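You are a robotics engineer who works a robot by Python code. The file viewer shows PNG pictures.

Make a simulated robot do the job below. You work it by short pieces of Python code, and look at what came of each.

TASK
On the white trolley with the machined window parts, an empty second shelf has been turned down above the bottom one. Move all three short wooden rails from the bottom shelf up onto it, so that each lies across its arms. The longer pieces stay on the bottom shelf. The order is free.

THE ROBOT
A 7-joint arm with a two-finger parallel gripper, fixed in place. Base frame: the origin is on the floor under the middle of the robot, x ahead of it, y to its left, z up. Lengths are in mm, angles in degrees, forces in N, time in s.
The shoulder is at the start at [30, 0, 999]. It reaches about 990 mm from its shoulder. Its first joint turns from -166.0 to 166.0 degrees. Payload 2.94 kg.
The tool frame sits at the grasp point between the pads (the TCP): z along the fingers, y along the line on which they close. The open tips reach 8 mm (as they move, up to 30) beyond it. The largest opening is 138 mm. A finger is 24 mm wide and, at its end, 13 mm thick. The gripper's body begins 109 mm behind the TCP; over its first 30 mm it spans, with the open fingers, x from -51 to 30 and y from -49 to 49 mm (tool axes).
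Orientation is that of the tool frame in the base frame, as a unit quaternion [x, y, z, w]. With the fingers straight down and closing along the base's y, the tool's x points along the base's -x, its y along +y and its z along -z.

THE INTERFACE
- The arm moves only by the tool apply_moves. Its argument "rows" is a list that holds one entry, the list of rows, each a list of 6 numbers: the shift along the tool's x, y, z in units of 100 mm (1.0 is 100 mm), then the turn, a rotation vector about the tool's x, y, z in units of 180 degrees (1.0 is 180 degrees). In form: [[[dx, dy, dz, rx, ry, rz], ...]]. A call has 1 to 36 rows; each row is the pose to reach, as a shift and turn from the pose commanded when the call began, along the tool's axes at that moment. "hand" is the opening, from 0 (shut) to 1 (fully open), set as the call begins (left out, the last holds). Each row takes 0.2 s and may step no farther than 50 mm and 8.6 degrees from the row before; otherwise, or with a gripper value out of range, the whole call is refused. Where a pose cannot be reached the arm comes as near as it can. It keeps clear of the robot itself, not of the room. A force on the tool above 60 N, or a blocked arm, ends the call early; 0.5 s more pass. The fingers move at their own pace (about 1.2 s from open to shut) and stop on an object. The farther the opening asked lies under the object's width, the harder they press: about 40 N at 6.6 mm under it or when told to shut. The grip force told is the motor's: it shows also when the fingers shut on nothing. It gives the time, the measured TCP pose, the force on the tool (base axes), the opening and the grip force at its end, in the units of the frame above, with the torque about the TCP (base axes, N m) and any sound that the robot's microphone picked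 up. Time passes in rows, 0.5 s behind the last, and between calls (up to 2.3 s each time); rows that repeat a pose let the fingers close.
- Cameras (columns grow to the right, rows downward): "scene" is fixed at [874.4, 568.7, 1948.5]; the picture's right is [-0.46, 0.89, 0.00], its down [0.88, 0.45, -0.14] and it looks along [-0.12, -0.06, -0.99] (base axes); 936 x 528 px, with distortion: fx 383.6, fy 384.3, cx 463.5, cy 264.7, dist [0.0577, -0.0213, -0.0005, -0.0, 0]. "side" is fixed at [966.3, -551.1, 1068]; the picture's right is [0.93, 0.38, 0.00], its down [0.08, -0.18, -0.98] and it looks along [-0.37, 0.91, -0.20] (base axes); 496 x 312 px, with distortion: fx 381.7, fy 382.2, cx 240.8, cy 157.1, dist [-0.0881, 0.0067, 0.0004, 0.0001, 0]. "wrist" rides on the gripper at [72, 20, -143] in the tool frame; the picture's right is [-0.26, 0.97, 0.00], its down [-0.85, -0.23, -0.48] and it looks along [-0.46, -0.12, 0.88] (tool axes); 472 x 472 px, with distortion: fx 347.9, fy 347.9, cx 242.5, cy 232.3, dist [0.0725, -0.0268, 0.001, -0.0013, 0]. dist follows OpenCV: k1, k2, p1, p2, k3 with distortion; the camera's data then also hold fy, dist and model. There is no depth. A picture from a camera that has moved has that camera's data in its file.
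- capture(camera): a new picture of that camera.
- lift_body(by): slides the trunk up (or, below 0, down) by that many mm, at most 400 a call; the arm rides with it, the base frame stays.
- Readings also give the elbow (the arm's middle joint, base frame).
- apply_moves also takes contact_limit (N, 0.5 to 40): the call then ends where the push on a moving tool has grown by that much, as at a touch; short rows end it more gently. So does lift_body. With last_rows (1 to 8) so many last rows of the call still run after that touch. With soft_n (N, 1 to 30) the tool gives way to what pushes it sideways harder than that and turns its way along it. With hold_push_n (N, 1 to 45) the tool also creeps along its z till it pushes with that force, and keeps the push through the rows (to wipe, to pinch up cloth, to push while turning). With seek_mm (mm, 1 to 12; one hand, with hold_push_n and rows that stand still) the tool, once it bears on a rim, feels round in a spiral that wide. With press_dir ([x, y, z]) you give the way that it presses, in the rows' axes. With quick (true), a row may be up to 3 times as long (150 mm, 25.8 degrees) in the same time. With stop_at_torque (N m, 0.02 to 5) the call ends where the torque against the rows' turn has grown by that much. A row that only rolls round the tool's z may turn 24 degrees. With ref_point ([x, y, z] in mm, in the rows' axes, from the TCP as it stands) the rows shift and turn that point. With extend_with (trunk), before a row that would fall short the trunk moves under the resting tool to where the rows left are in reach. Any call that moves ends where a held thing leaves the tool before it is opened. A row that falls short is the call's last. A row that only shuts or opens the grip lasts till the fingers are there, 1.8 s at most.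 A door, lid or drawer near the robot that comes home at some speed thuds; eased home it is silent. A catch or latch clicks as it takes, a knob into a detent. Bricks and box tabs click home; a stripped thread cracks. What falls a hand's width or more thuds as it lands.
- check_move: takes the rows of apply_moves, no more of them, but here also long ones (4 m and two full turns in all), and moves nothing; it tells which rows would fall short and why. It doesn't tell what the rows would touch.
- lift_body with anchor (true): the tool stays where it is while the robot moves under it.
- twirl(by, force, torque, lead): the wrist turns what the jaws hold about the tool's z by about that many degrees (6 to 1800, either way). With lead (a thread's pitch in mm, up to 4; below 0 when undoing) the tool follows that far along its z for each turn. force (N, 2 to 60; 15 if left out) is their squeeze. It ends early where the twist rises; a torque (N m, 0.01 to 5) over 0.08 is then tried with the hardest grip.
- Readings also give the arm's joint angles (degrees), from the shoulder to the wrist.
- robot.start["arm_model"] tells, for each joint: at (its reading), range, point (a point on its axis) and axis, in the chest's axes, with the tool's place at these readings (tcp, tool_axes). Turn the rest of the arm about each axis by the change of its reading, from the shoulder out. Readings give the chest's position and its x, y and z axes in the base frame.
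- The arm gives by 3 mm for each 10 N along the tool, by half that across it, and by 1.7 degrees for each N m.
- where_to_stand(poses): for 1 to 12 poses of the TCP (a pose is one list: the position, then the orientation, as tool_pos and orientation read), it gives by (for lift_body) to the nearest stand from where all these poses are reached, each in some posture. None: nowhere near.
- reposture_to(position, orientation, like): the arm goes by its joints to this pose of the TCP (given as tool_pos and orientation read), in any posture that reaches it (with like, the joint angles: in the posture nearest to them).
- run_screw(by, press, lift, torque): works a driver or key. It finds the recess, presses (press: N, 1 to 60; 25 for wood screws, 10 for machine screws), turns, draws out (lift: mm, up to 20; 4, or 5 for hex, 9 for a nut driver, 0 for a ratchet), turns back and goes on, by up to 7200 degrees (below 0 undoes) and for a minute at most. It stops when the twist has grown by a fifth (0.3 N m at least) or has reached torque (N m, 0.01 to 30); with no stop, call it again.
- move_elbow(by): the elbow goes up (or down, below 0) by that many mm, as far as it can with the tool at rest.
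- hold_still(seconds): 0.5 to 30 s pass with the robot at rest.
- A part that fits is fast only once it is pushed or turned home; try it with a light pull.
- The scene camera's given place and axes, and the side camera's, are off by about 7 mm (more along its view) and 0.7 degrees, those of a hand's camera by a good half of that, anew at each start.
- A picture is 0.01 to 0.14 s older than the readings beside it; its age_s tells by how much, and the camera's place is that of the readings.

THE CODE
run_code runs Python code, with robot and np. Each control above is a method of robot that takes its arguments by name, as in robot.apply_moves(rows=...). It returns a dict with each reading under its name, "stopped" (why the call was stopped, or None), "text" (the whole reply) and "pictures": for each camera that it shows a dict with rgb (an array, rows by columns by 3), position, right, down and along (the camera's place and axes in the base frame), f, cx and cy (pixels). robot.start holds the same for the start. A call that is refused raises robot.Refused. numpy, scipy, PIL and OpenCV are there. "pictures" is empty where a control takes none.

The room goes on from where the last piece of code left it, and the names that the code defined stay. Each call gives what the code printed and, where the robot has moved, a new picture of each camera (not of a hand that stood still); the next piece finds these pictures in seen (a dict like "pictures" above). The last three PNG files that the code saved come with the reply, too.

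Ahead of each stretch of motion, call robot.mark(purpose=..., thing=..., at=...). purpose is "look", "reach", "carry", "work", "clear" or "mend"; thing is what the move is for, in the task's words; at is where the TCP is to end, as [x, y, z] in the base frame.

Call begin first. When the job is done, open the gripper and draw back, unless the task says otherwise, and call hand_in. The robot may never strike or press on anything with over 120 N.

Request:
begin()

```text
The code runs in /workdir/runs/start0.
clock: 0.0
tool_pos: [427.8, -28.7, 1000.7]
orientation: [0.0, 1.0, 0.0, 0.0]
ft_force: [-0.1, 0.4, 0.0]
torque: [-0.02, -0.01, 0.0]
gripper_width: 138.0
gripper_force: 0.1
joint angles: [-1.2, 3.8, -5.5, 105.4, 0.4, 70.8, -4.5]
elbow: [88.6, -0.1, 1355.6]
trunk travel left (down, up): [-219.0, 235.0]
chest position: [-0.9, 0.3, 999.9]
chest axes: [[1.0, 0.0, 0.0], [0.0, 1.0, 0.0], [0.0, 0.0, 1.0]]
at 0 s; pictures: scene, wrist, side
```

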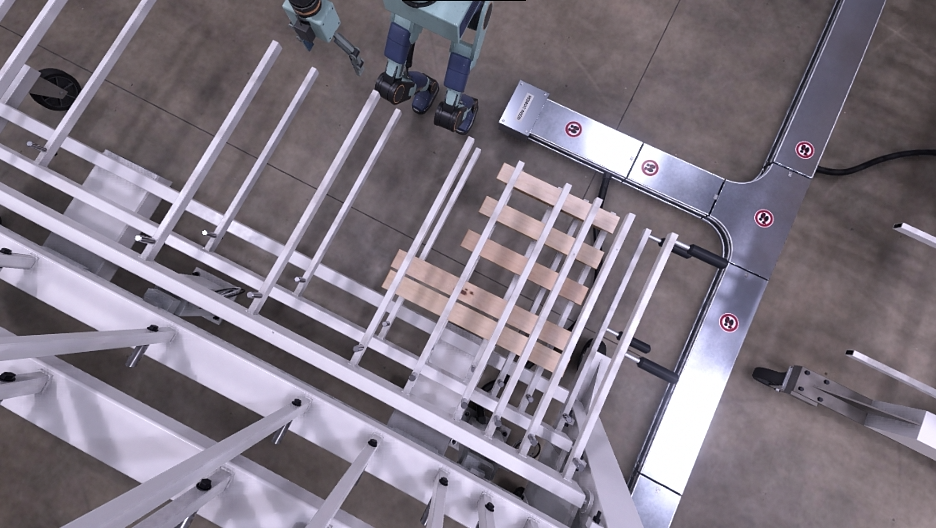

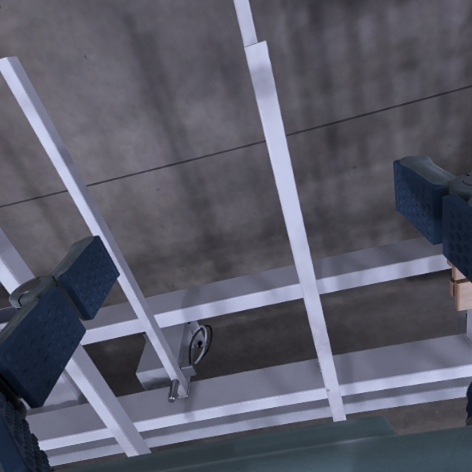

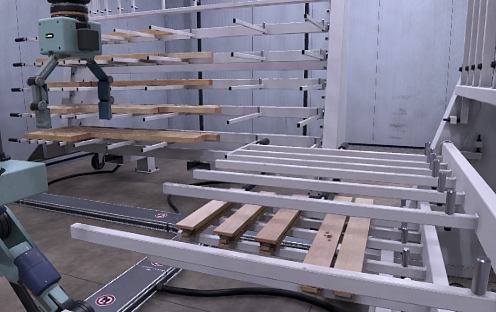

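```python
from PIL import Image
import cv2
print(robot.start.keys())
print(robot.start['text'])
print(robot.start['arm_model'])
P=robot.start['pictures']
for k,v in P.items():
    print(k,{a:b for a,b in v.items() if a!='rgb'})
def crop(img,box,s,name):
    im=Image.fromarray(img).crop(box)
    im=im.resize((im.width*s,im.height*s),Image.BICUBIC); im.save(name)
crop(P['scene']['rgb'],(340,110,720,480),4,'a.png')
crop(P['side']['rgb'],(0,0,496,312),3,'b.png')
crop(P['wrist']['rgb'],(0,0,472,472),2,'c.png')
```

```text
dict_keys(['stopped', 'text', 'clock', 'tool_pos', 'orientation', 'ft_force', 'torque', 'gripper_width', 'gripper_force', 'joint angles', 'elbow', 'trunk travel left (down, up)', 'chest position', 'chest axes', 'pictures', 'arm_model'])
clock: 0.0
tool_pos: [427.8, -28.7, 1000.7]
orientation: [0.0, 1.0, 0.0, 0.0]
ft_force: [-0.1, 0.4, 0.0]
torque: [-0.02, -0.01, 0.0]
gripper_width: 138.0
gripper_force: 0.1
joint angles: [-1.2, 3.8, -5.5, 105.4, 0.4, 70.8, -4.5]
elbow: [88.6, -0.1, 1355.6]
trunk travel left (down, up): [-219.0, 235.0]
chest position: [-0.9, 0.3, 999.9]
chest axes: [[1.0, 0.0, 0.0], [0.0, 1.0, 0.0], [0.0, 0.0, 1.0]]
{'at': [-1.18, 3.78, -5.54, 105.4, 0.39, 70.84, -4.48], 'range': [[-164.0, 164.0], [-84.0, 118.0], [-147.0, 147.0], [2.0, 147.0], [-164.0, 164.0], [-115.0, 115.0], [-172.0, 172.0]], 'point': [[30.0, 0.0, -140.0], [30.0, 0.0, 0.0], [37.1, 0.1, 107.8], [87.8, -2.1, 357.0], [204.5, -11.0, 352.5], [428.6, -28.6, 274.4], [428.6, -28.6, 204.4]], 'axis': [[0.0, 0.0, -1.0], [-0.0206, 0.9998, 0.0], [0.066, 0.0014, 0.9978], [0.0758, 0.9971, -0.0064], [0.9417, -0.0737, -0.3283], [0.078, 0.997, 0.0], [-0.0001, 0.0, -1.0]], 'slides': [False, False, False, False, False, False, False], 'tcp': [428.6, -28.6, 2.4], 'tool_axes': [[-1.0, 0.0, 0.0001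], [0.0, 1.0, 0.0], [-0.0001, 0.0, -1.0]]}
scene {'position': array([ 874.4,  568.7, 1948.5]), 'right': array([-0.4551,  0.8904,  0.    ]), 'down': array([ 0.8817,  0.4507, -0.1397]), 'along': array([-0.1244, -0.0636, -0.9902]), 'f': 383.6, 'cx': 463.5, 'cy': 264.7, 'fy': 384.3, 'dist': array([ 0.0577, -0.0213, -0.0005, -0.    ,  0.    ]), 'model': 'radial', 'age_s': 0.026}
wrist {'position': array([ 356.5,   -9.2, 1145.4]), 'right': array([0.2628, 0.9648, 0.    ]), 'down': array([ 0.849 , -0.2313,  0.475 ]), 'along': array([ 0.4583, -0.1248, -0.88  ]), 'f': 347.9, 'cx': 242.5, 'cy': 232.3, 'fy': 347.9, 'dist': array([ 0.0725, -0.0268,  0.001 , -0.0013,  0.    ]), 'model': 'radial', 'age_s': 0.016}
side {'position': array([ 966.3, -551.1, 1068. ]), 'right': array([0.9254, 0.3789, 0.    ]), 'down': array([ 0.0757, -0.1848, -0.9799]), 'along': array([-0.3713,  0.9068, -0.1997]), 'f': 381.7, 'cx': 240.8, 'cy': 157.1, 'fy': 382.2, 'dist': array([-0.0881,  0.0067,  0.0004,  0.0001,  0.    ]), 'model': 'radial', 'age_s': 0.022}
at 0 s; pictures: a.png, b.png, c.png
```

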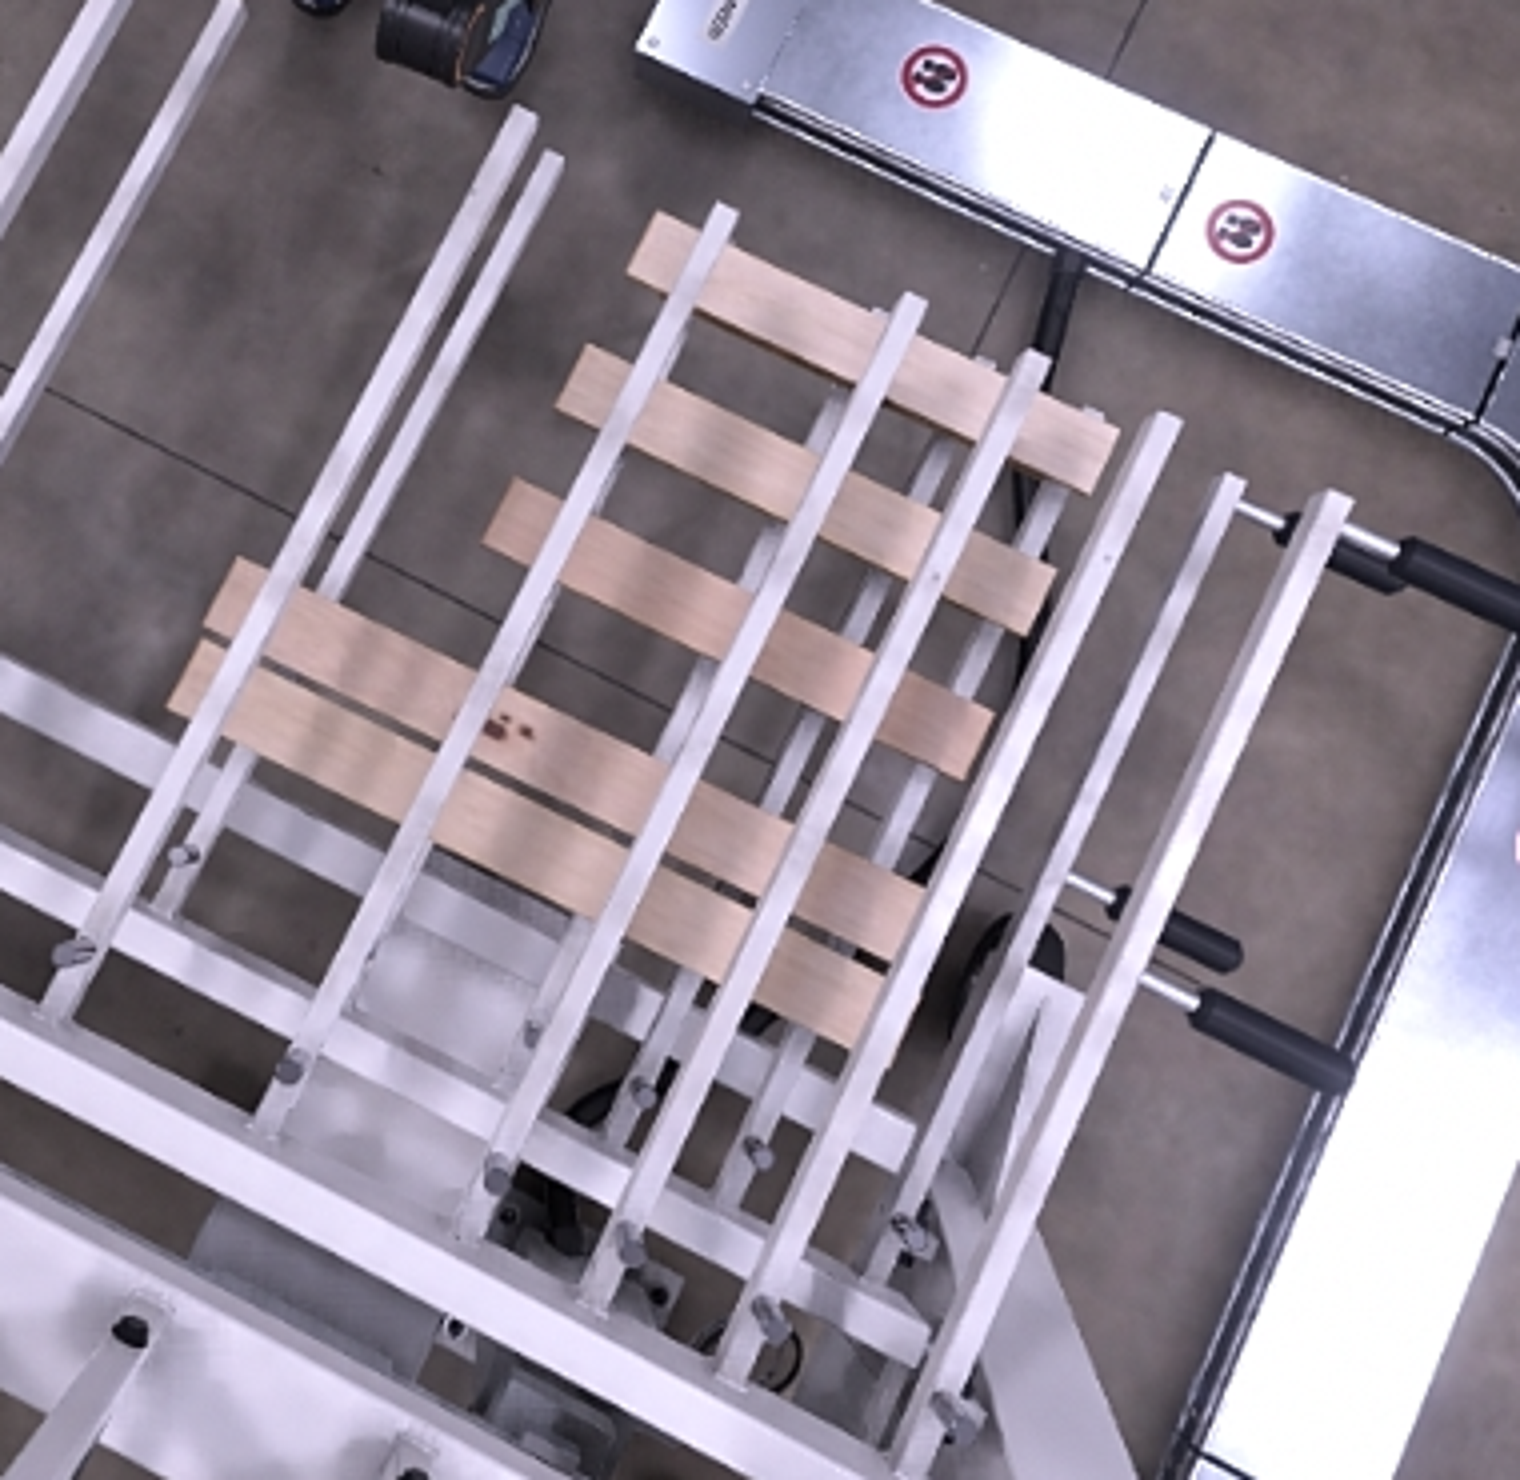

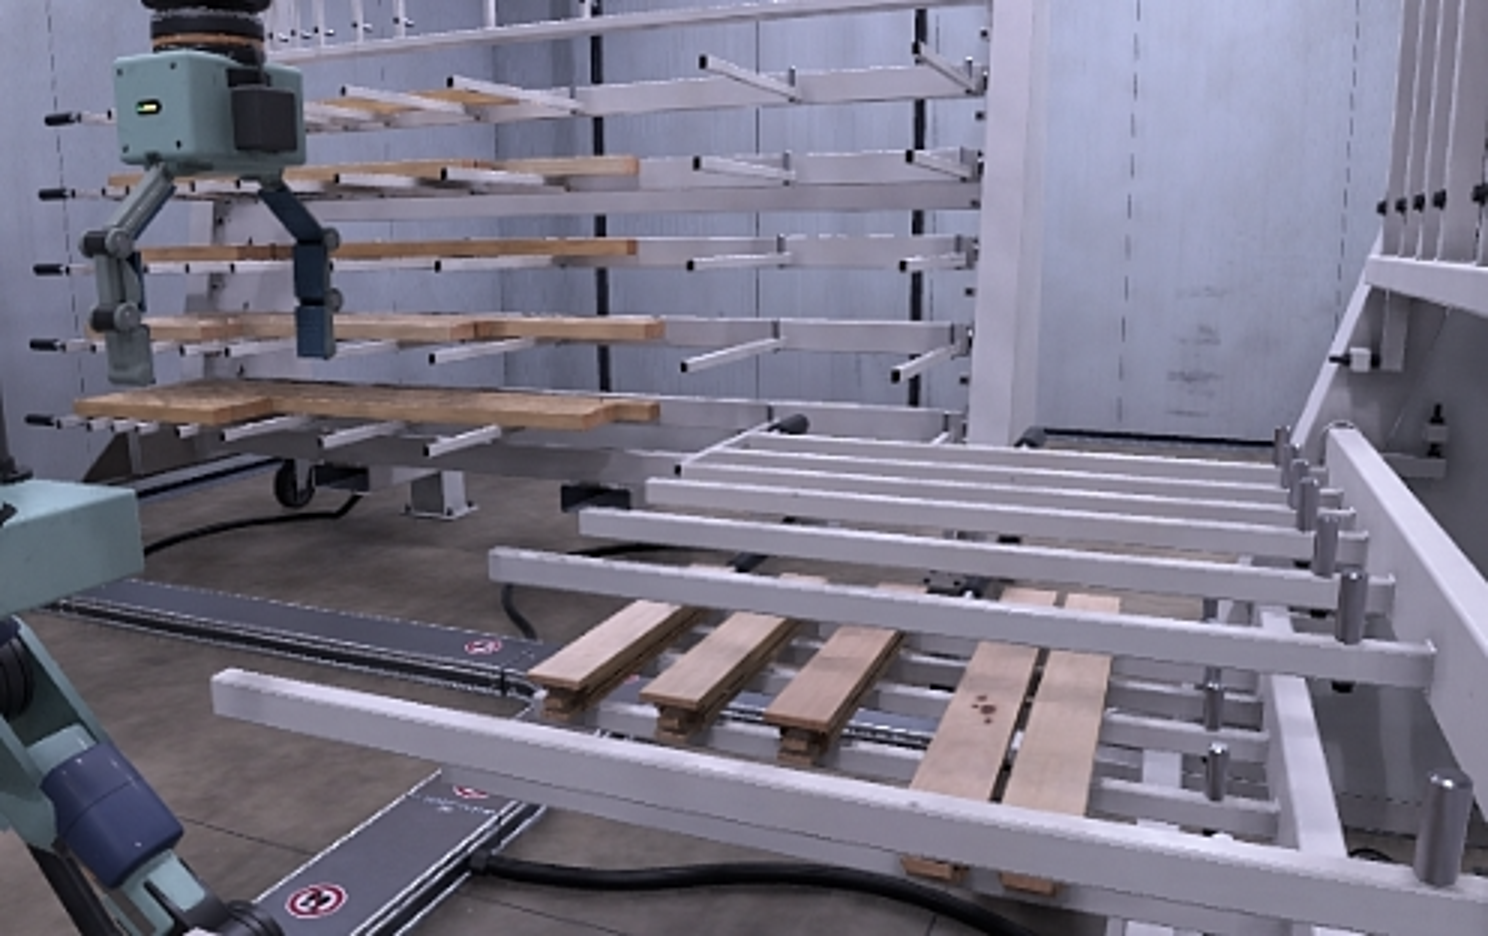

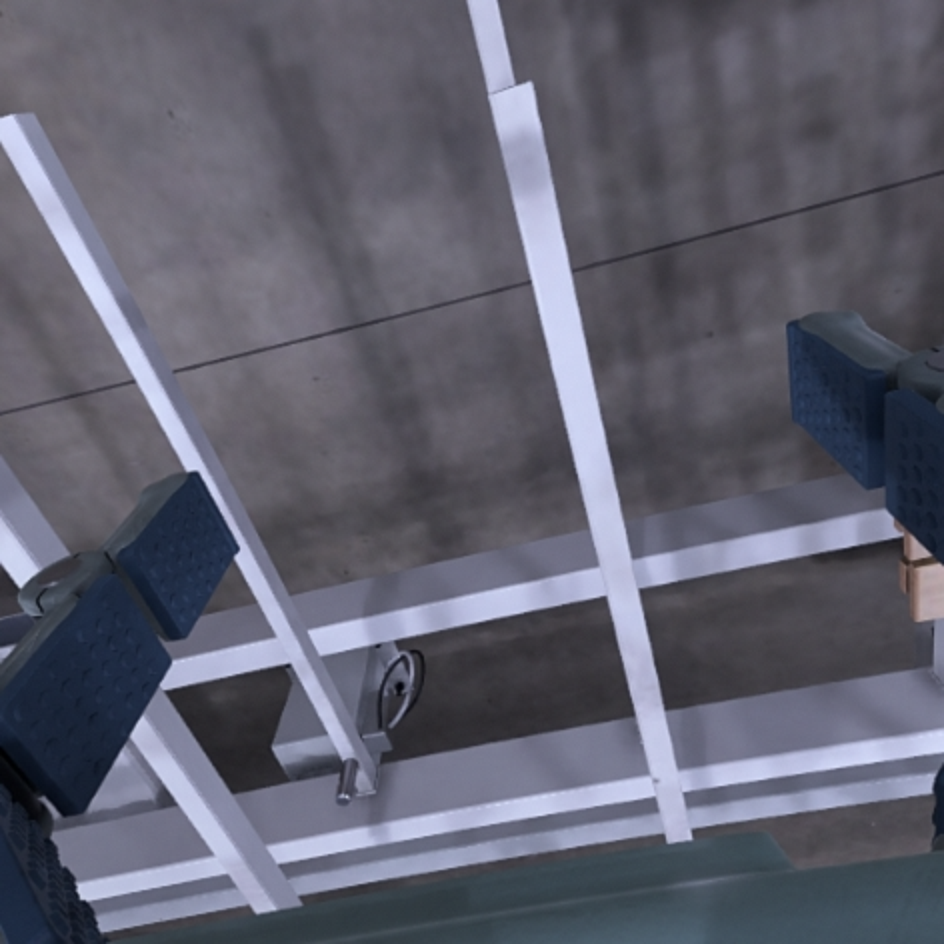

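```python
def ray(cam,u,v):
    K=np.array([[cam['f'],0,cam['cx']],[0,cam.get('fy',cam['f']),cam['cy']],[0,0,1.]])
    p=cv2.undistortPointsIter(np.array([[[u,v]]],float),K,np.array(cam['dist']),None,None,(cv2.TERM_CRITERIA_COUNT|cv2.TERM_CRITERIA_EPS,50,1e-9))[0,0]
    d=p[0]*np.array(cam['right'])+p[1]*np.array(cam['down'])+np.array(cam['along'])
    return np.array(cam['position'],float),d/np.linalg.norm(d)
def proj(cam,X):
    X=np.atleast_2d(np.array(X,float))-cam['position']
    Rm=np.array([cam['right'],cam['down'],cam['along']])
    K=np.array([[cam['f'],0,cam['cx']],[0,cam.get('fy',cam['f']),cam['cy']],[0,0,1.]])
    p,_=cv2.projectPoints(X@Rm.T,np.zeros(3),np.zeros(3),K,np.array(cam['dist']))
    return p[:,0]
def onz(cam,u,v,z):
    o,d=ray(cam,u,v); return o+d*(z-o[2])/d[2]
def tri(*rs):
    A=np.zeros((3,3));b=np.zeros(3)
    for o,d in rs:
        M=np.eye(3)-np.outer(d,d);A+=M;b+=M@o
    X=np.linalg.solve(A,b)
    return X,[float(np.linalg.norm(np.cross(X-o,d))) for o,d in rs]
from PIL import ImageDraw
def zoom(img,box,s,name,step=10,pts=None):
    im=Image.fromarray(img).crop(box)
    im=im.resize((im.width*s,im.height*s),Image.BICUBIC)
    d=ImageDraw.Draw(im)
    for u in range((box[0]//step+1)*step,box[2],step):
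        x=(u-box[0]+.5)*s; d.line([(x,0),(x,8)],fill=(255,255,0)); d.text((x+2,8),str(u),fill=(255,255,0))
    for v in range((box[1]//step+1)*step,box[3],step):
        y=(v-box[1]+.5)*s; d.line([(0,y),(8,y)],fill=(255,255,0)); d.text((10,y-5),str(v),fill=(255,255,0))
    if pts is not None:
        for u,v in pts:
            x=(u-box[0]+.5)*s;y=(v-box[1]+.5)*s
            d.ellipse([x-2,y-2,x+2,y+2],fill=(255,0,0))
    im.save(name)
np.set_printoptions(precision=1,suppress=True)
zoom(P['side']['rgb'],(150,130,330,270),8,'a.png')
zoom(P['scene']['rgb'],(450,125,650,285),7,'b.png')
zoom(P['scene']['rgb'],(260,0,520,160),6,'c.png')
```

```text
at 0 s; pictures: a.png, b.png, c.png
```

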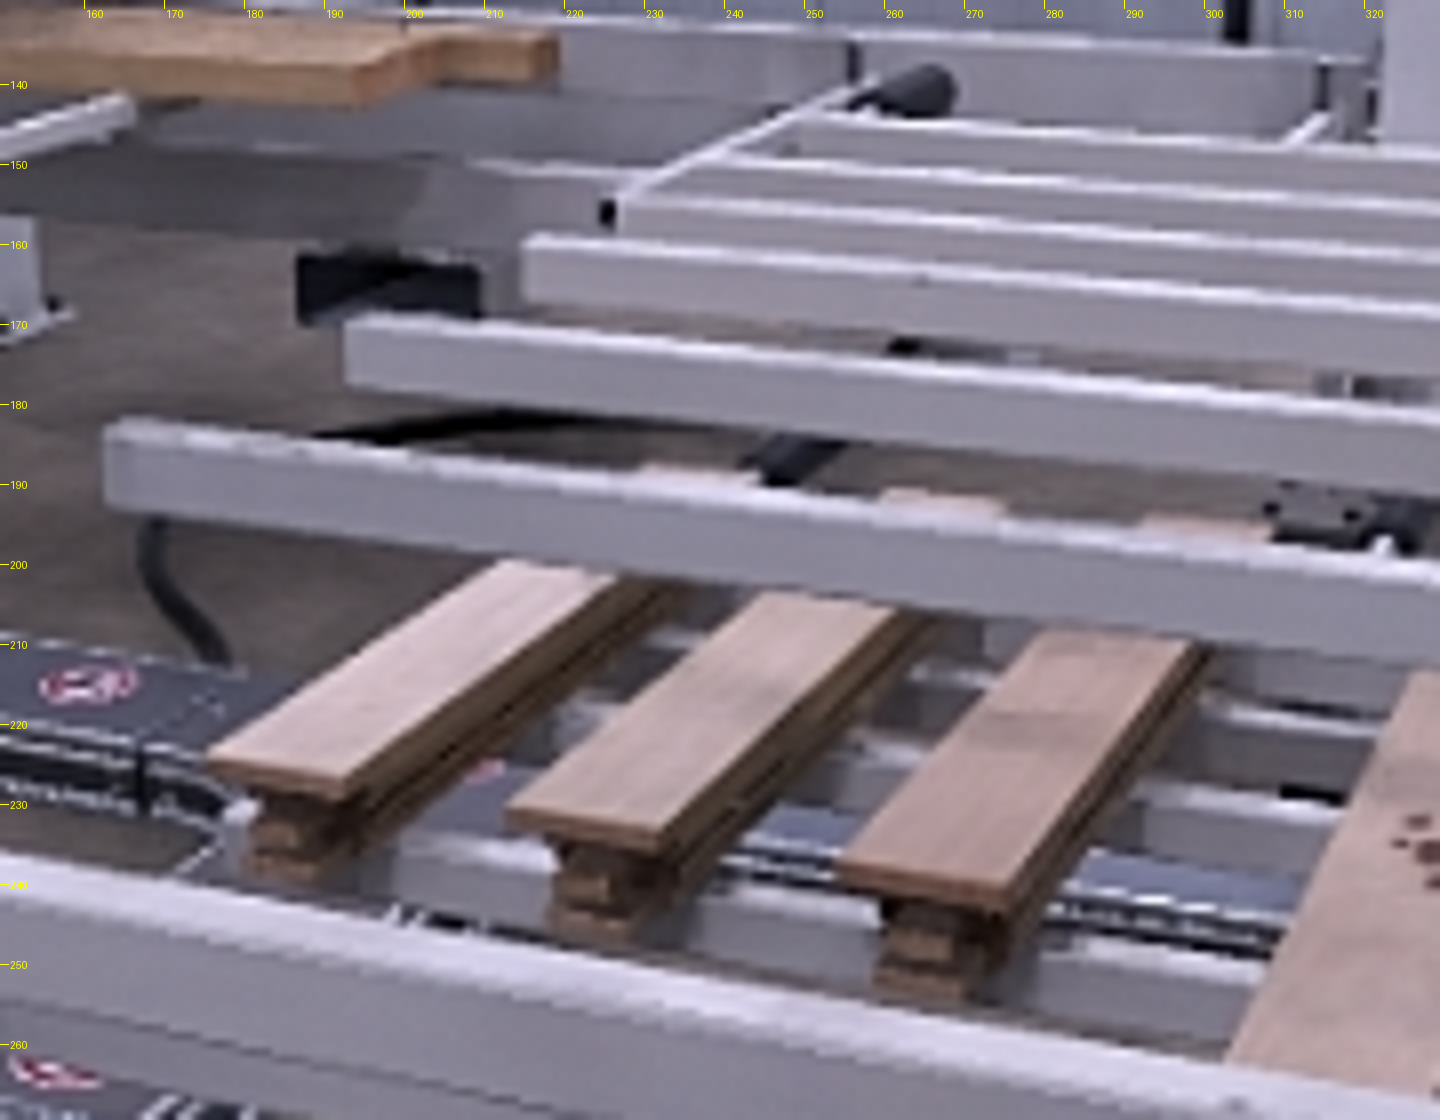

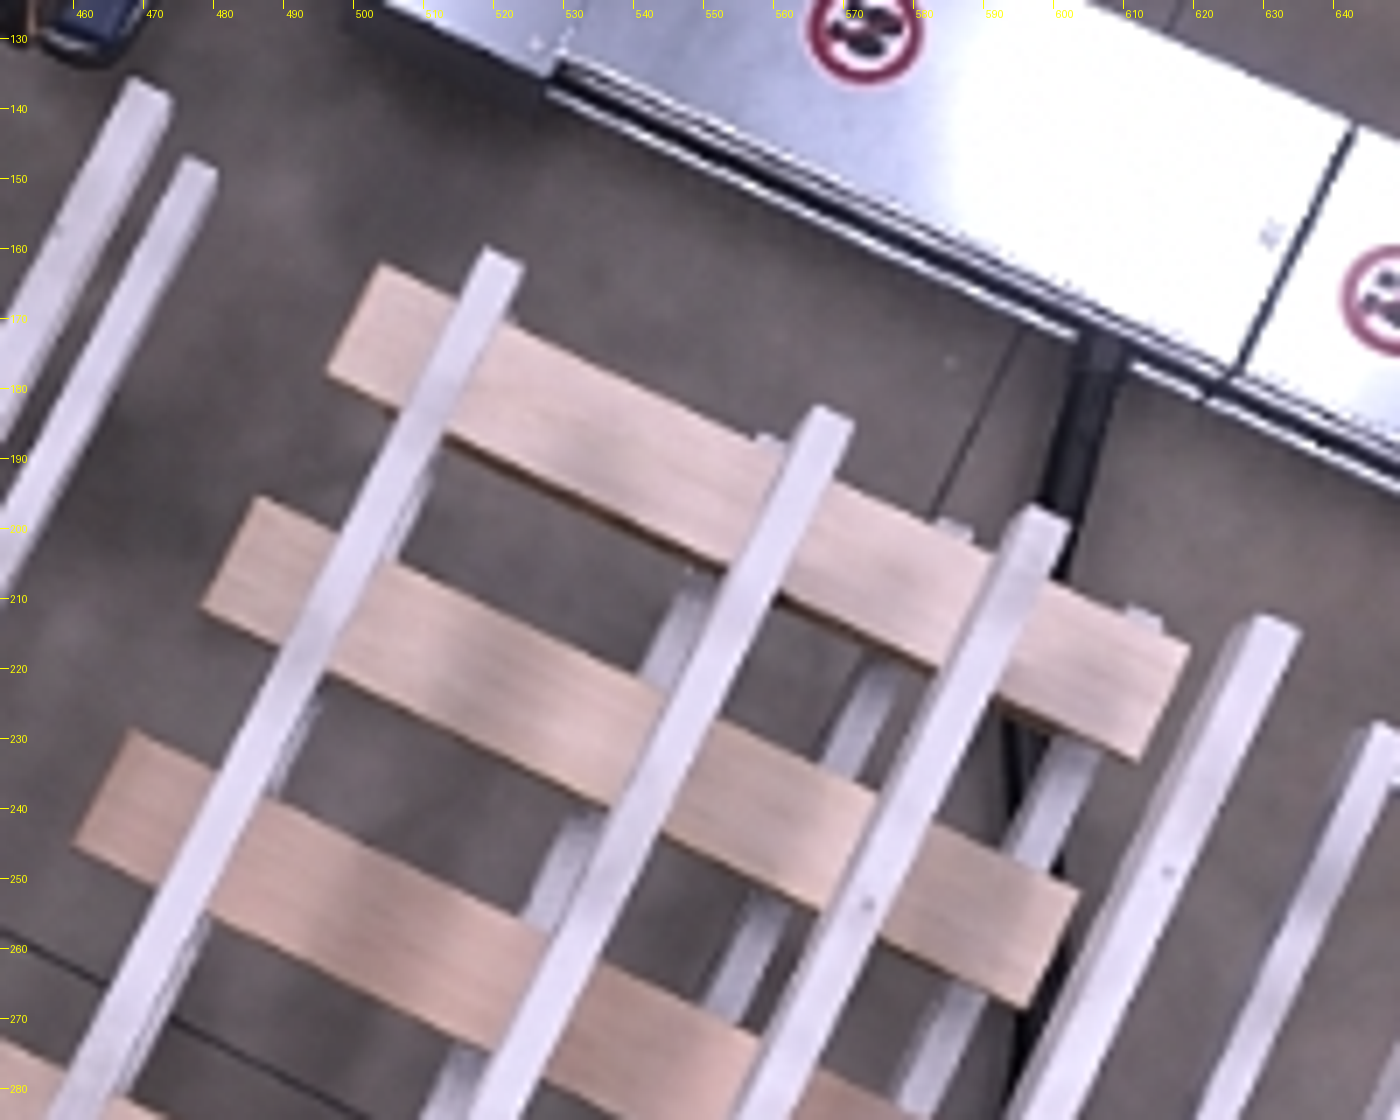

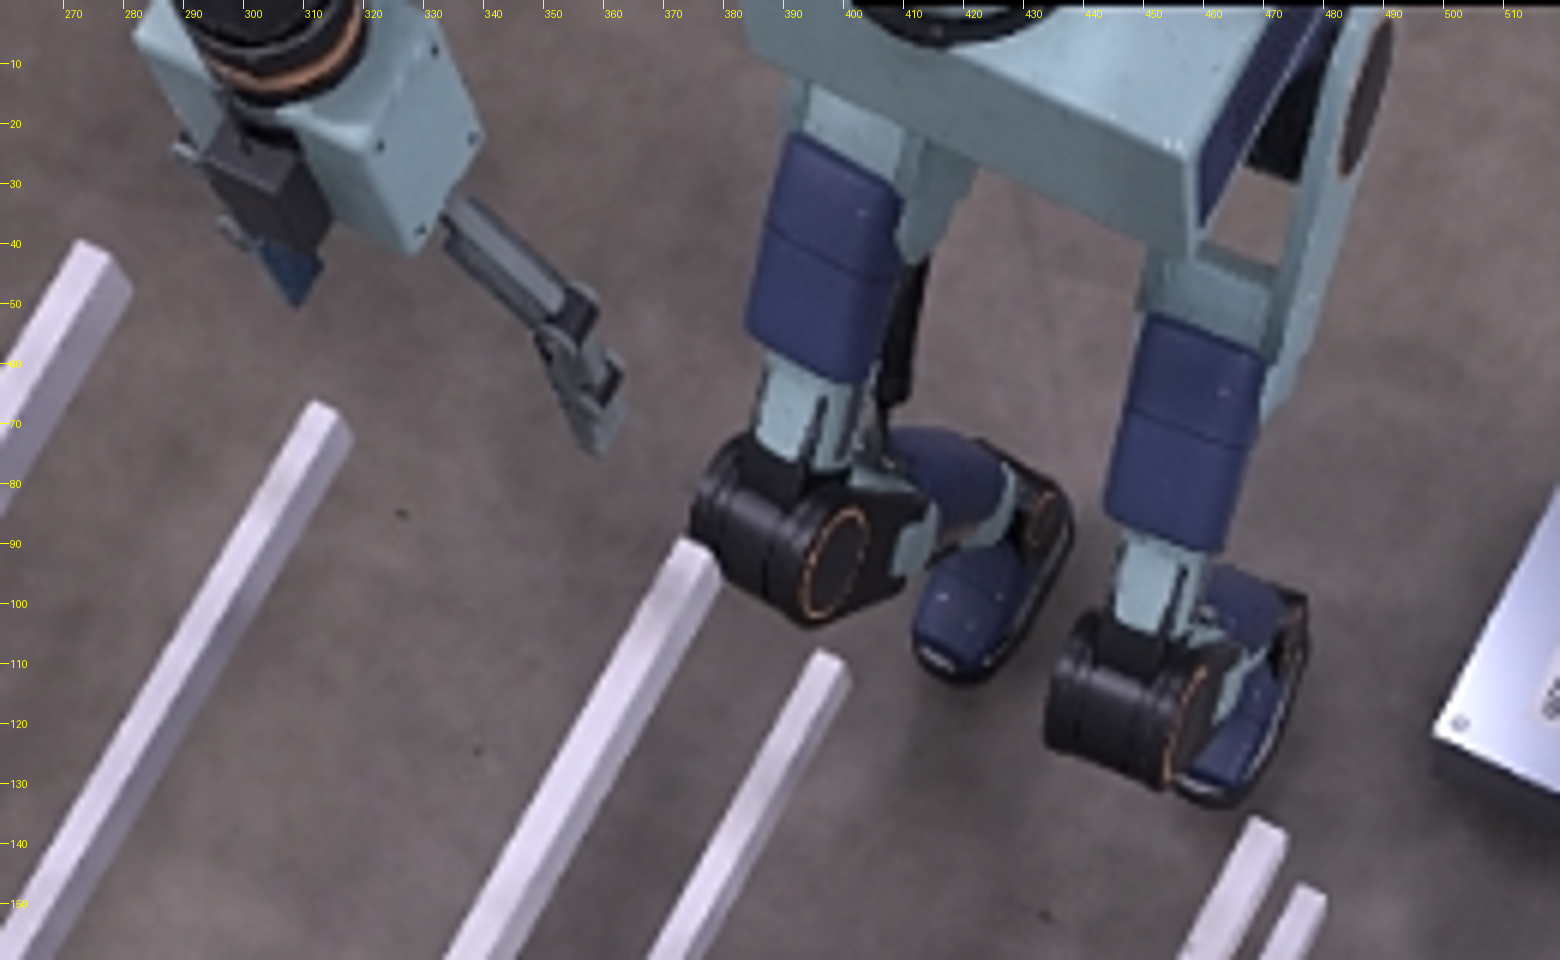

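```python
S,D,W=P['scene'],P['side'],P['wrist']
pairs={'r1f':((503.7,162),(175.5,224)),'r1b':((496.3,177.5),(192.5,226.5)),
'r2f':((486.3,195.3),(212.8,230.3)),'r2b':((478.3,211),(231.5,232.8)),
'r3f':((468.3,228.7),(253.8,237)),'r3b':((460.3,245),(275,239.5)),
'r1f2':((619.5,217),(229.5,187.5)),'r2f2':((603.8,251.7),(260,190.5)),'r2b2':((596.3,268.5),(275.3,191.8)),
'A0':((373.5,89),(71,226)),'A1':((468.5,135.5),(162.5,183)),'A2':((519,159.7),(192.5,169.3)),'A3':((566,182.3),(215,159.5)),
'A0b':((468.5,135.5),(71,226)),'A1b':((519,159.7),(162.5,183)),}
for k,(a,b) in pairs.items():
    print(k,*tri(ray(S,*a),ray(D,*b)))
print(tri(ray(S,373.5,89),ray(W,244.5,47)),tri(ray(D,71,226),ray(W,244.5,47)))
print(tri(ray(S,311.5,66),ray(W,0,59)))
```

```text
r1f [316.4 446.3 612. ] [11.60868260435488, 11.608682604354872]
r1b [379.8 447.7 612.1] [10.65775583792262, 10.657755837922526]
r2f [454.4 444.6 611.6] [9.79413794569417, 9.7941379456939]
r2b [518.8 444.6 613.1] [8.91132423171697, 8.911324231716845]
r3f [592.4 441.6 612.3] [8.805094700248665, 8.8050947002489]
r3b [657.9 442.9 614.3] [8.55685679630746, 8.556856796307644]
r1f2 [311.4 899.6 612.4] [7.937020701994642, 7.937020701994707]
r2f2 [450.2 901.5 613.6] [7.999135372861405, 7.999135372861441]
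r2b2 [516.6 902.4 615. ] [8.188818800556561, 8.188818800556565]
A0 [360.8 -17.8 782.1] [11.133321580875203, 11.133321580875416]
A1 [359.9 323.5 785.4] [9.084808621713385, 9.084808621713393]
A2 [358.1 501.1 785.4] [8.034622926196578, 8.034622926196606]
A3 [359.1 664.3 786.1] [8.403633525807484, 8.403633525807521]
A0b [206.2 232.4 631.5] [82.97253305251294, 82.97253305251287]
A1b [293.7 481.3 723.8] [28.649230914401883, 28.64923091440185]
(array([362.3,  -9.8, 811.6]), [1.8478607422467432, 1.8478607422468705]) (array([362. ,  -7.8, 773. ]), [0.8473005868473258, 0.8473005868473622])
(array([ 298. , -346.3,  606. ]), [13.71618275831182, 13.716182758311843])
at 0 s; pictures: none, as the robot has not moved
```

```python
def avgcap(cam,n=8):
    ims=[];c=None
    for i in range(n):
        c=robot.capture(camera=cam)['pictures'][cam]; ims.append(c['rgb'].astype(float))
    c=dict(c); c['rgb']=np.clip(np.mean(ims,0)+.5,0,255).astype(np.uint8); return c
S0,D0,W0=avgcap('scene',4),avgcap('side',4),avgcap('wrist',4)
zoom(D0['rgb'],(10,0,130,135),10,'a.png')
zoom(D0['rgb'],(290,130,496,312),7,'b.png')
zoom(S0['rgb'],(330,270,620,500),5,'c.png')
```

```text
at 0 s; pictures: a.png, b.png, c.png
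```

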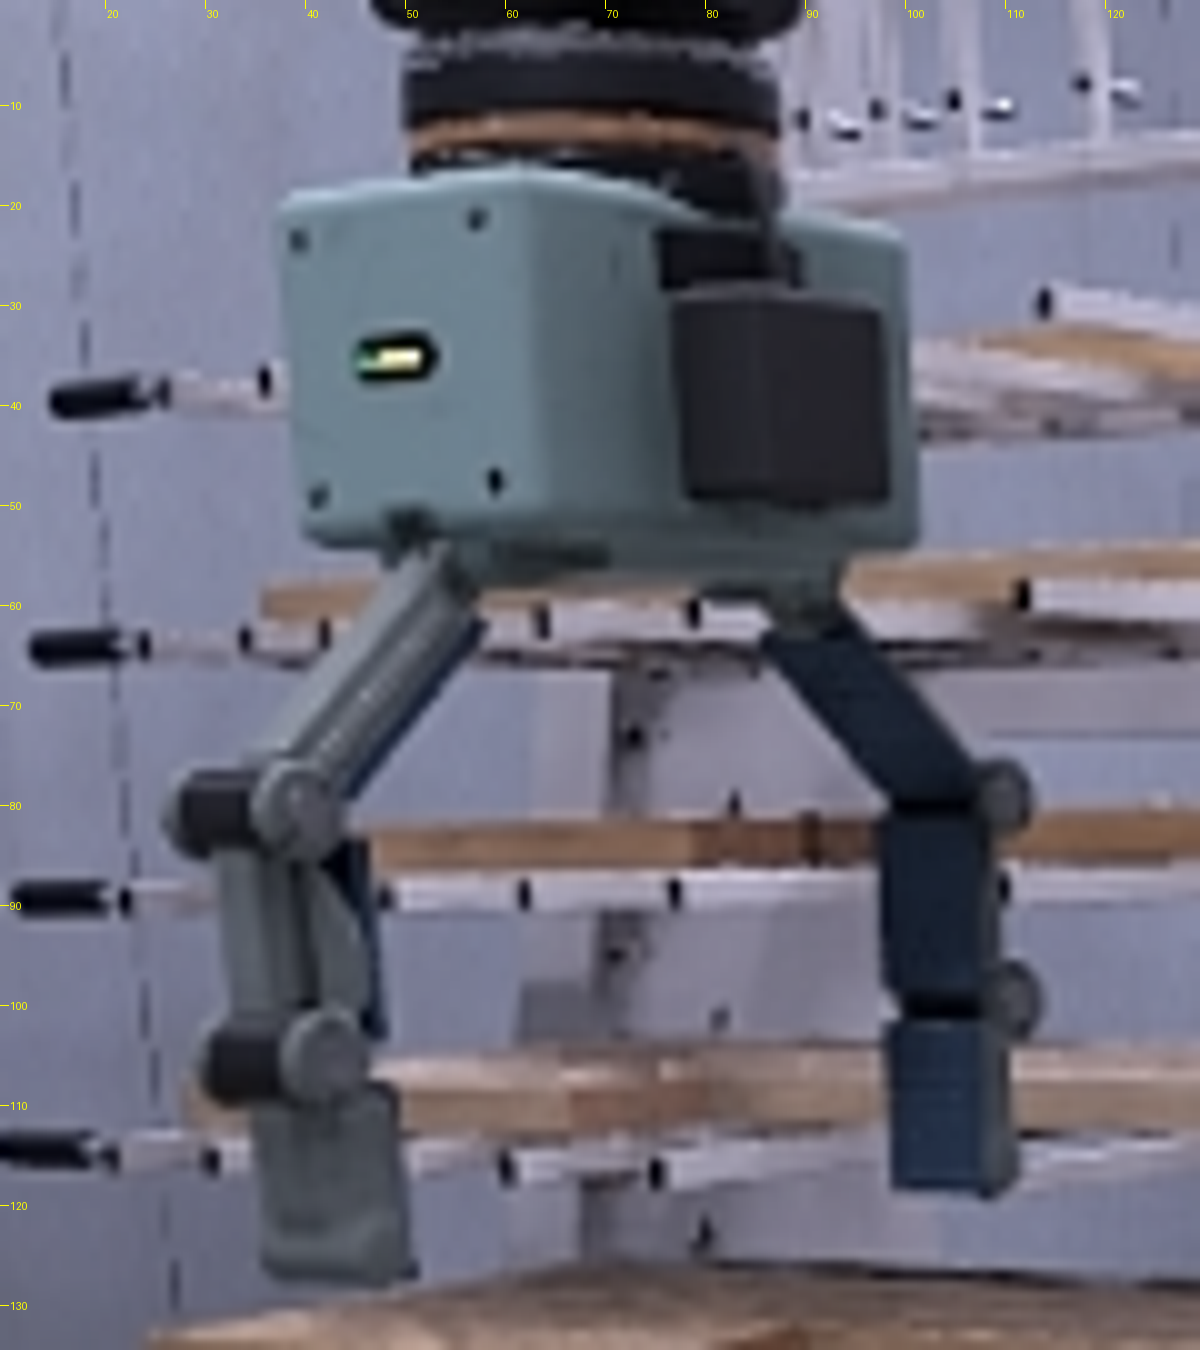

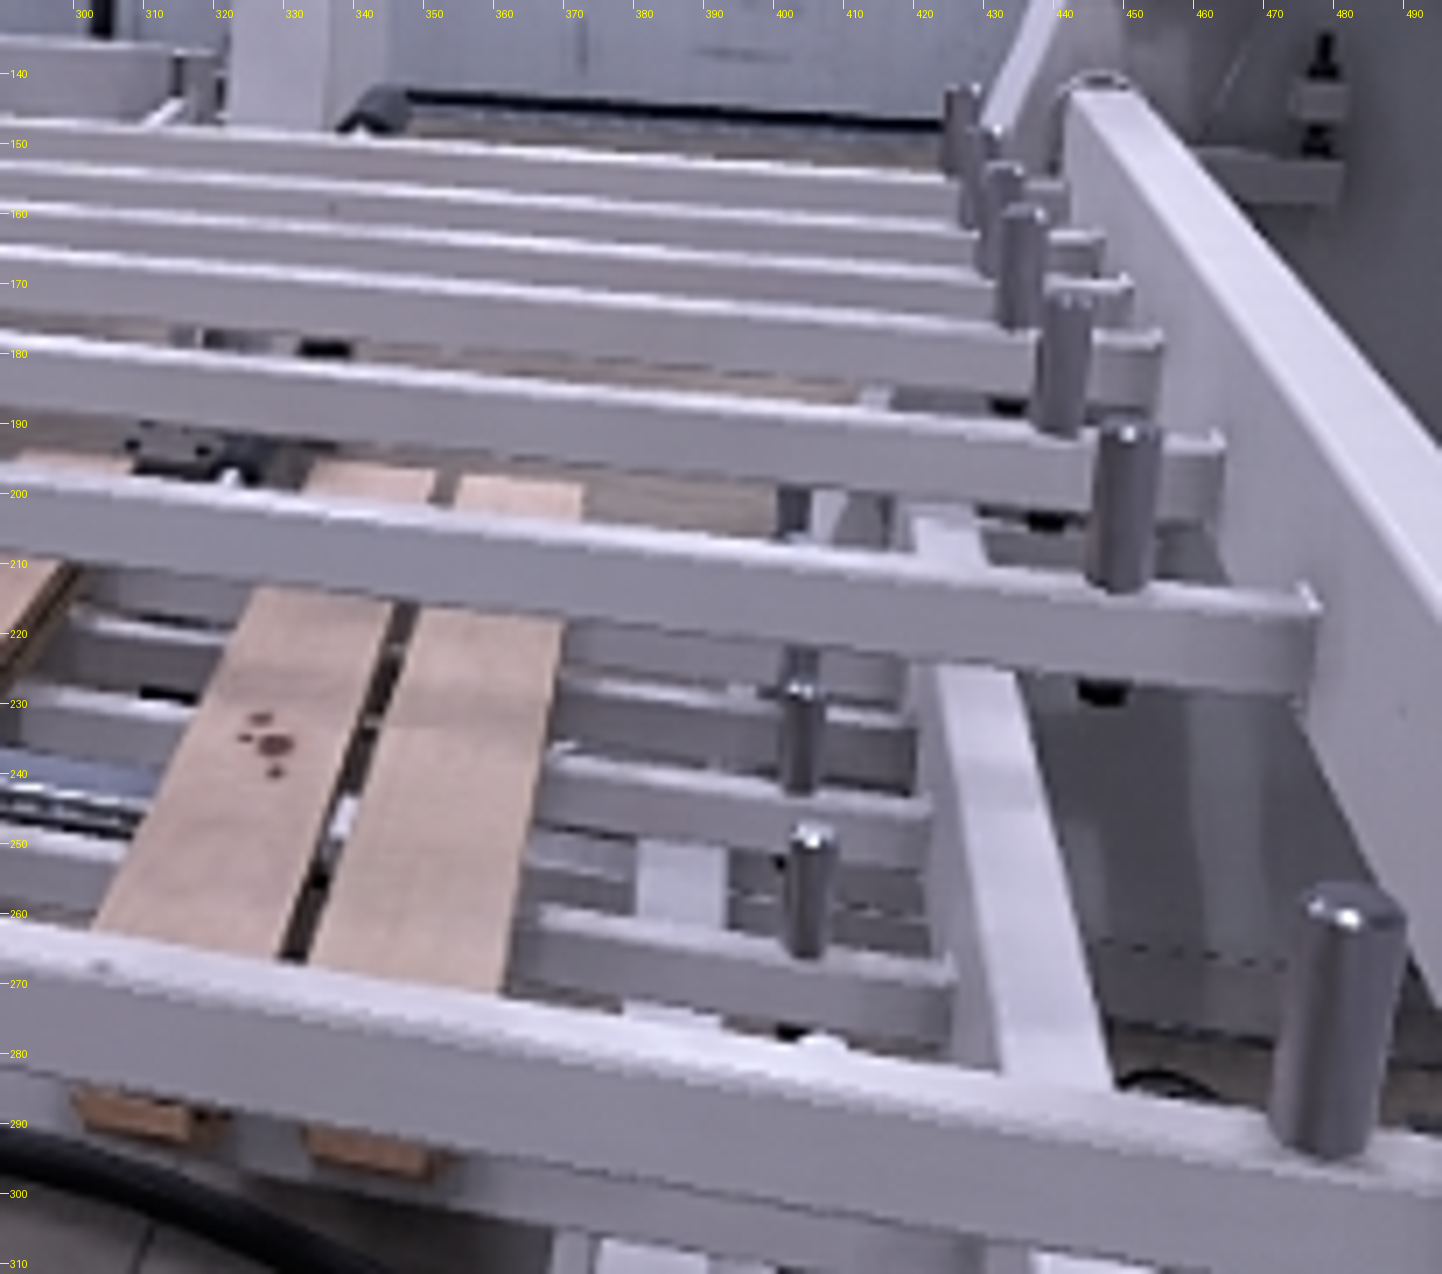

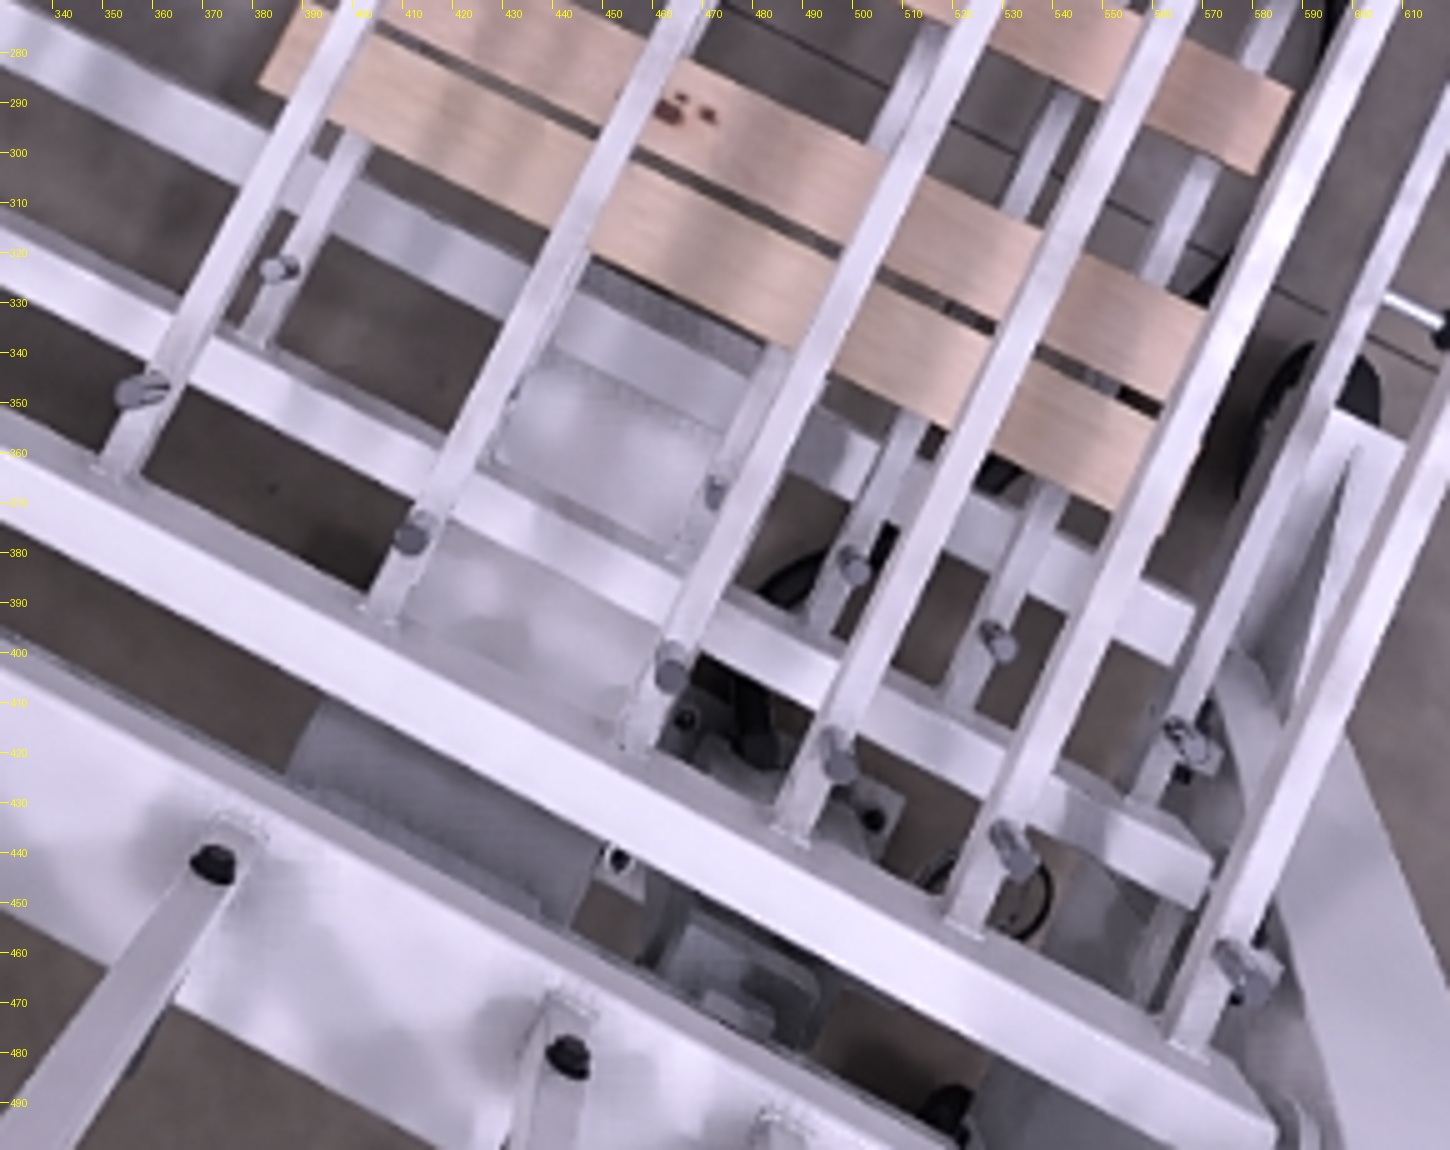

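```python
from scipy.spatial.transform import Rotation as Rot, Slerp
from scipy.optimize import least_squares
def adj(cam,p):
    c=dict(cam); M=np.array([cam['right'],cam['down'],cam['along']]).T
    U,_,Vt=np.linalg.svd(M); M=U@Vt
    M2=M@Rot.from_rotvec(np.radians(p[3:6])).as_matrix()
    c['position']=np.array(cam['position'])+M@p[:3]
    c['right'],c['down'],c['along']=M2.T
    return c
known=[('D',D,(415.8,40.3,992.7),(98.7,118.5)),('D',D,(439.8,40.3,992.7),(107.7,119)),('D',D,(439.8,-97.7,992.7),(51,127)),
('S',S,(439.8,-97.7,992.7),(309,50.5)),('S',S,(415.8,-97.7,992.7),(313,43.5)),
('W',W,(415.8,-97.7,992.7),(97.5,235.5)),('W',W,(439.8,-97.7,992.7),(119.5,274)),('W',W,(415.8,40.3,992.7),(393.5,161)),('W',W,(439.8,40.3,992.7),(395.5,209))]
for k,c,X,uv in known: print(k,proj(c,X)[0],uv)
obs={k:[('S',S,a),('D',D,b)] for k,(a,b) in pairs.items() if k not in('A0b','A1b')}
obs['A0'].append(('W',W,(244.3,46.5)))
obs.update({'knot':[('S',S,(463,291.5)),('D',D,(328.7,236))],'knot2':[('S',S,(471.2,292.5)),('D',D,(326.8,232.2))],
'pA1':[('S',S,(355.7,348.3)),('D',D,(451,190.3))],'pA2':[('S',S,(411.8,377.3)),('D',D,(442.3,171.5))],'pA3':[('S',S,(463.7,404.3)),('D',D,(436,159.3))],
'pL1':[('S',S,(384.3,323.3)),('D',D,(405.7,248))],'pL2x':None,
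'L1tip':None})
obs={k:v for k,v in obs.items() if v}
def BA(obs,known,extra=None):
    names=list(obs)
    X0=np.array([tri(*[ray(c,*uv) for k,c,uv in obs[n]])[0] for n in names])
    def res(x):
        pp={'S':x[:6],'D':x[6:12],'W':x[12:18]};X=dict(zip(names,x[18:].reshape(-1,3)))
        r=[x[:6]/[5,5,9,.5,.5,.5],x[6:12]/[5,5,9,.5,.5,.5],x[12:18]/[3,3,5,.3,.3,.3]]
        for k,c,Xk,uv in known: r.append((proj(adj(c,pp[k]),Xk)[0]-uv)/(3 if k=='W' else .8))
        for n in names:
            for k,c,uv in obs[n]: r.append((proj(adj(c,pp[k]),X[n])[0]-uv)/(1 if k=='W' else .5))
        if extra: r.append(extra(X))
        return np.concatenate(r)
    s=least_squares(res,np.r_[np.zeros(18),X0.ravel()])
    return {'S':s.x[:6],'D':s.x[6:12],'W':s.x[12:18]},dict(zip(names,s.x[18:].reshape(-1,3))),s
def extra(X):
    return np.array([X['A0'][2]-X['A3'][2],X['A1'][2]-X['A3'][2],X['A2'][2]-X['A3'][2],X['r1f'][2]-X['r1f2'][2],X['r2f'][2]-X['r2f2'][2],X['pA1'][2]-X['pA3'][2]])/1.0
cp,XX,s=BA(obs,known,extra)
print(s.cost); 
for k,v in cp.items(): print(k,np.round(v,2).tolist())
for k,v in XX.items(): print(k,v)
```

```text
D [ 98.6 118.6] (98.7, 118.5)
D [107.9 119. ] (107.7, 119)
D [ 51.6 127.2] (51, 127)
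S [314.9  57.7] (309, 50.5)
S [319.4  50.2] (313, 43.5)
W [100.  228.9] (97.5, 235.5)
W [120.9 268.1] (119.5, 274)
W [386.  156.1] (393.5, 161)
W [389.7 204.3] (395.5, 209)
7.685345037840427
S [3.29, 0.98, 3.92, -0.64, 0.31, 0.12]
D [-1.02, -0.14, 3.39, -0.25, -0.08, 0.6]
W [-0.95, -2.46, 4.18, 0.11, 0.07, 0.09]
r1f [313.1 459.9 599. ]
r1b [377.1 461.2 599.6]
r2f [452.  458.3 598.6]
r2b [516.8 458.4 600.1]
r3f [590.9 455.5 598.9]
r3b [656.9 457.  600.5]
r1f2 [308.5 917.1 598.8]
r2f2 [447.8 919.9 598.5]
r2b2 [514.6 921.2 599. ]
A0 [360.   -8.2 774.5]
A1 [358.1 335.2 775.5]
A2 [356.4 513.7 775.2]
A3 [357.  678.  775.1]
knot [800.1 540.3 599. ]
knot2 [789.9 567.4 599. ]
pA1 [1092.7  346.8  826. ]
pA2 [1092.1  526.   826.4]
pA3 [1090.7  689.2  826. ]
pL1 [1011.3  359.6  672.2]
at 0 s; pictures: none, as the robot has not moved
```

```python
obs.pop('pL1')
cp,XX,s=BA(obs,known,extra)
print(s.cost)
for k,v in XX.items(): print(k,v)
Sc,Dc,Wc=adj(S0,cp['S']),adj(D0,cp['D']),adj(W0,cp['W'])
def onax(cam,u,v,ax,val):
    o,d=ray(cam,u,v); return o+d*(val-o[ax])/d[ax]
# lower arm L2 top near edge in side picture, assuming same y as A2
for uv in [(177.5,231.5),(210,237.5),(250,244),(300,252),(380,263.5),(420,269)]: print('L2',onax(Dc,*uv,1,514))
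for uv in [(162.7,184),(162.7,193),(250,193.5),(250,203.2),(400,210.5),(400,222)]: print('A1',onax(Dc,*uv,1,335))
def ortho(cam,z,xr,yr,s=2):
    xs=np.arange(xr[0],xr[1],1/s);ys=np.arange(yr[0],yr[1],1/s)
    Y,X=np.meshgrid(ys,xs); p=proj(cam,np.c_[X.ravel(),Y.ravel(),np.full(X.size,z)]).astype(np.float32)
    im=cv2.remap(cam['rgb'],p[:,0].reshape(X.shape),p[:,1].reshape(X.shape),cv2.INTER_CUBIC)
    im=Image.fromarray(im);d=ImageDraw.Draw(im)
    for y in range(yr[0],yr[1],50): d.line([((y-yr[0])*s,0),((y-yr[0])*s,15)],fill=(255,255,0)); d.text(((y-yr[0])*s+2,15),str(y),fill=(255,255,0))
    for x in range(xr[0],xr[1],50): d.line([(0,(x-xr[0])*s),(15,(x-xr[0])*s)],fill=(255,255,0)); d.text((17,(x-xr[0])*s),str(x),fill=(255,255,0))
    return im
ortho(Sc,775,(200,800),(250,1100),1.6).save('a.png')
ortho(Sc,553,(200,800),(250,1100),1.6).save('b.png')
g=(255*(D0['rgb']/255.)**0.6).astype(np.uint8)
zoom(g,(170,205,290,260),13,'c.png',5)
```

```text
7.478202444290793
r1f [313.1 459.9 599.3]
r1b [377.  461.2 599.8]
r2f [451.9 458.3 598.7]
r2b [516.7 458.4 600.2]
r3f [590.8 455.6 598.9]
r3b [656.8 457.1 600.5]
r1f2 [308.4 917.1 599.1]
r2f2 [447.7 919.9 598.6]
r2b2 [514.5 921.3 599.1]
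A0 [360.   -8.2 774.7]
A1 [358.1 335.3 775.6]
A2 [356.4 513.7 775.4]
A3 [357.  678.1 775.2]
knot [799.9 540.4 598.9]
knot2 [789.7 567.5 598.9]
pA1 [1092.5  346.9  825.7]
pA2 [1092.   526.2  826.1]
pA3 [1090.7  689.5  825.7]
L2 [286.2 514.  547.7]
L2 [412.5 514.  545.5]
L2 [555.8 514.  545.5]
L2 [719.6 514.  545.2]
L2 [954. 514. 547.]
L2 [1061.7  514.   547.8]
A1 [359.  335.  773.6]
A1 [357.2 335.  746.6]
A1 [625.4 335.  774.2]
A1 [625.2 335.  747.9]
A1 [989.5 335.  771.6]
A1 [991.7 335.  744.2]
at 0 s; pictures: a.png, b.png, c.png
```

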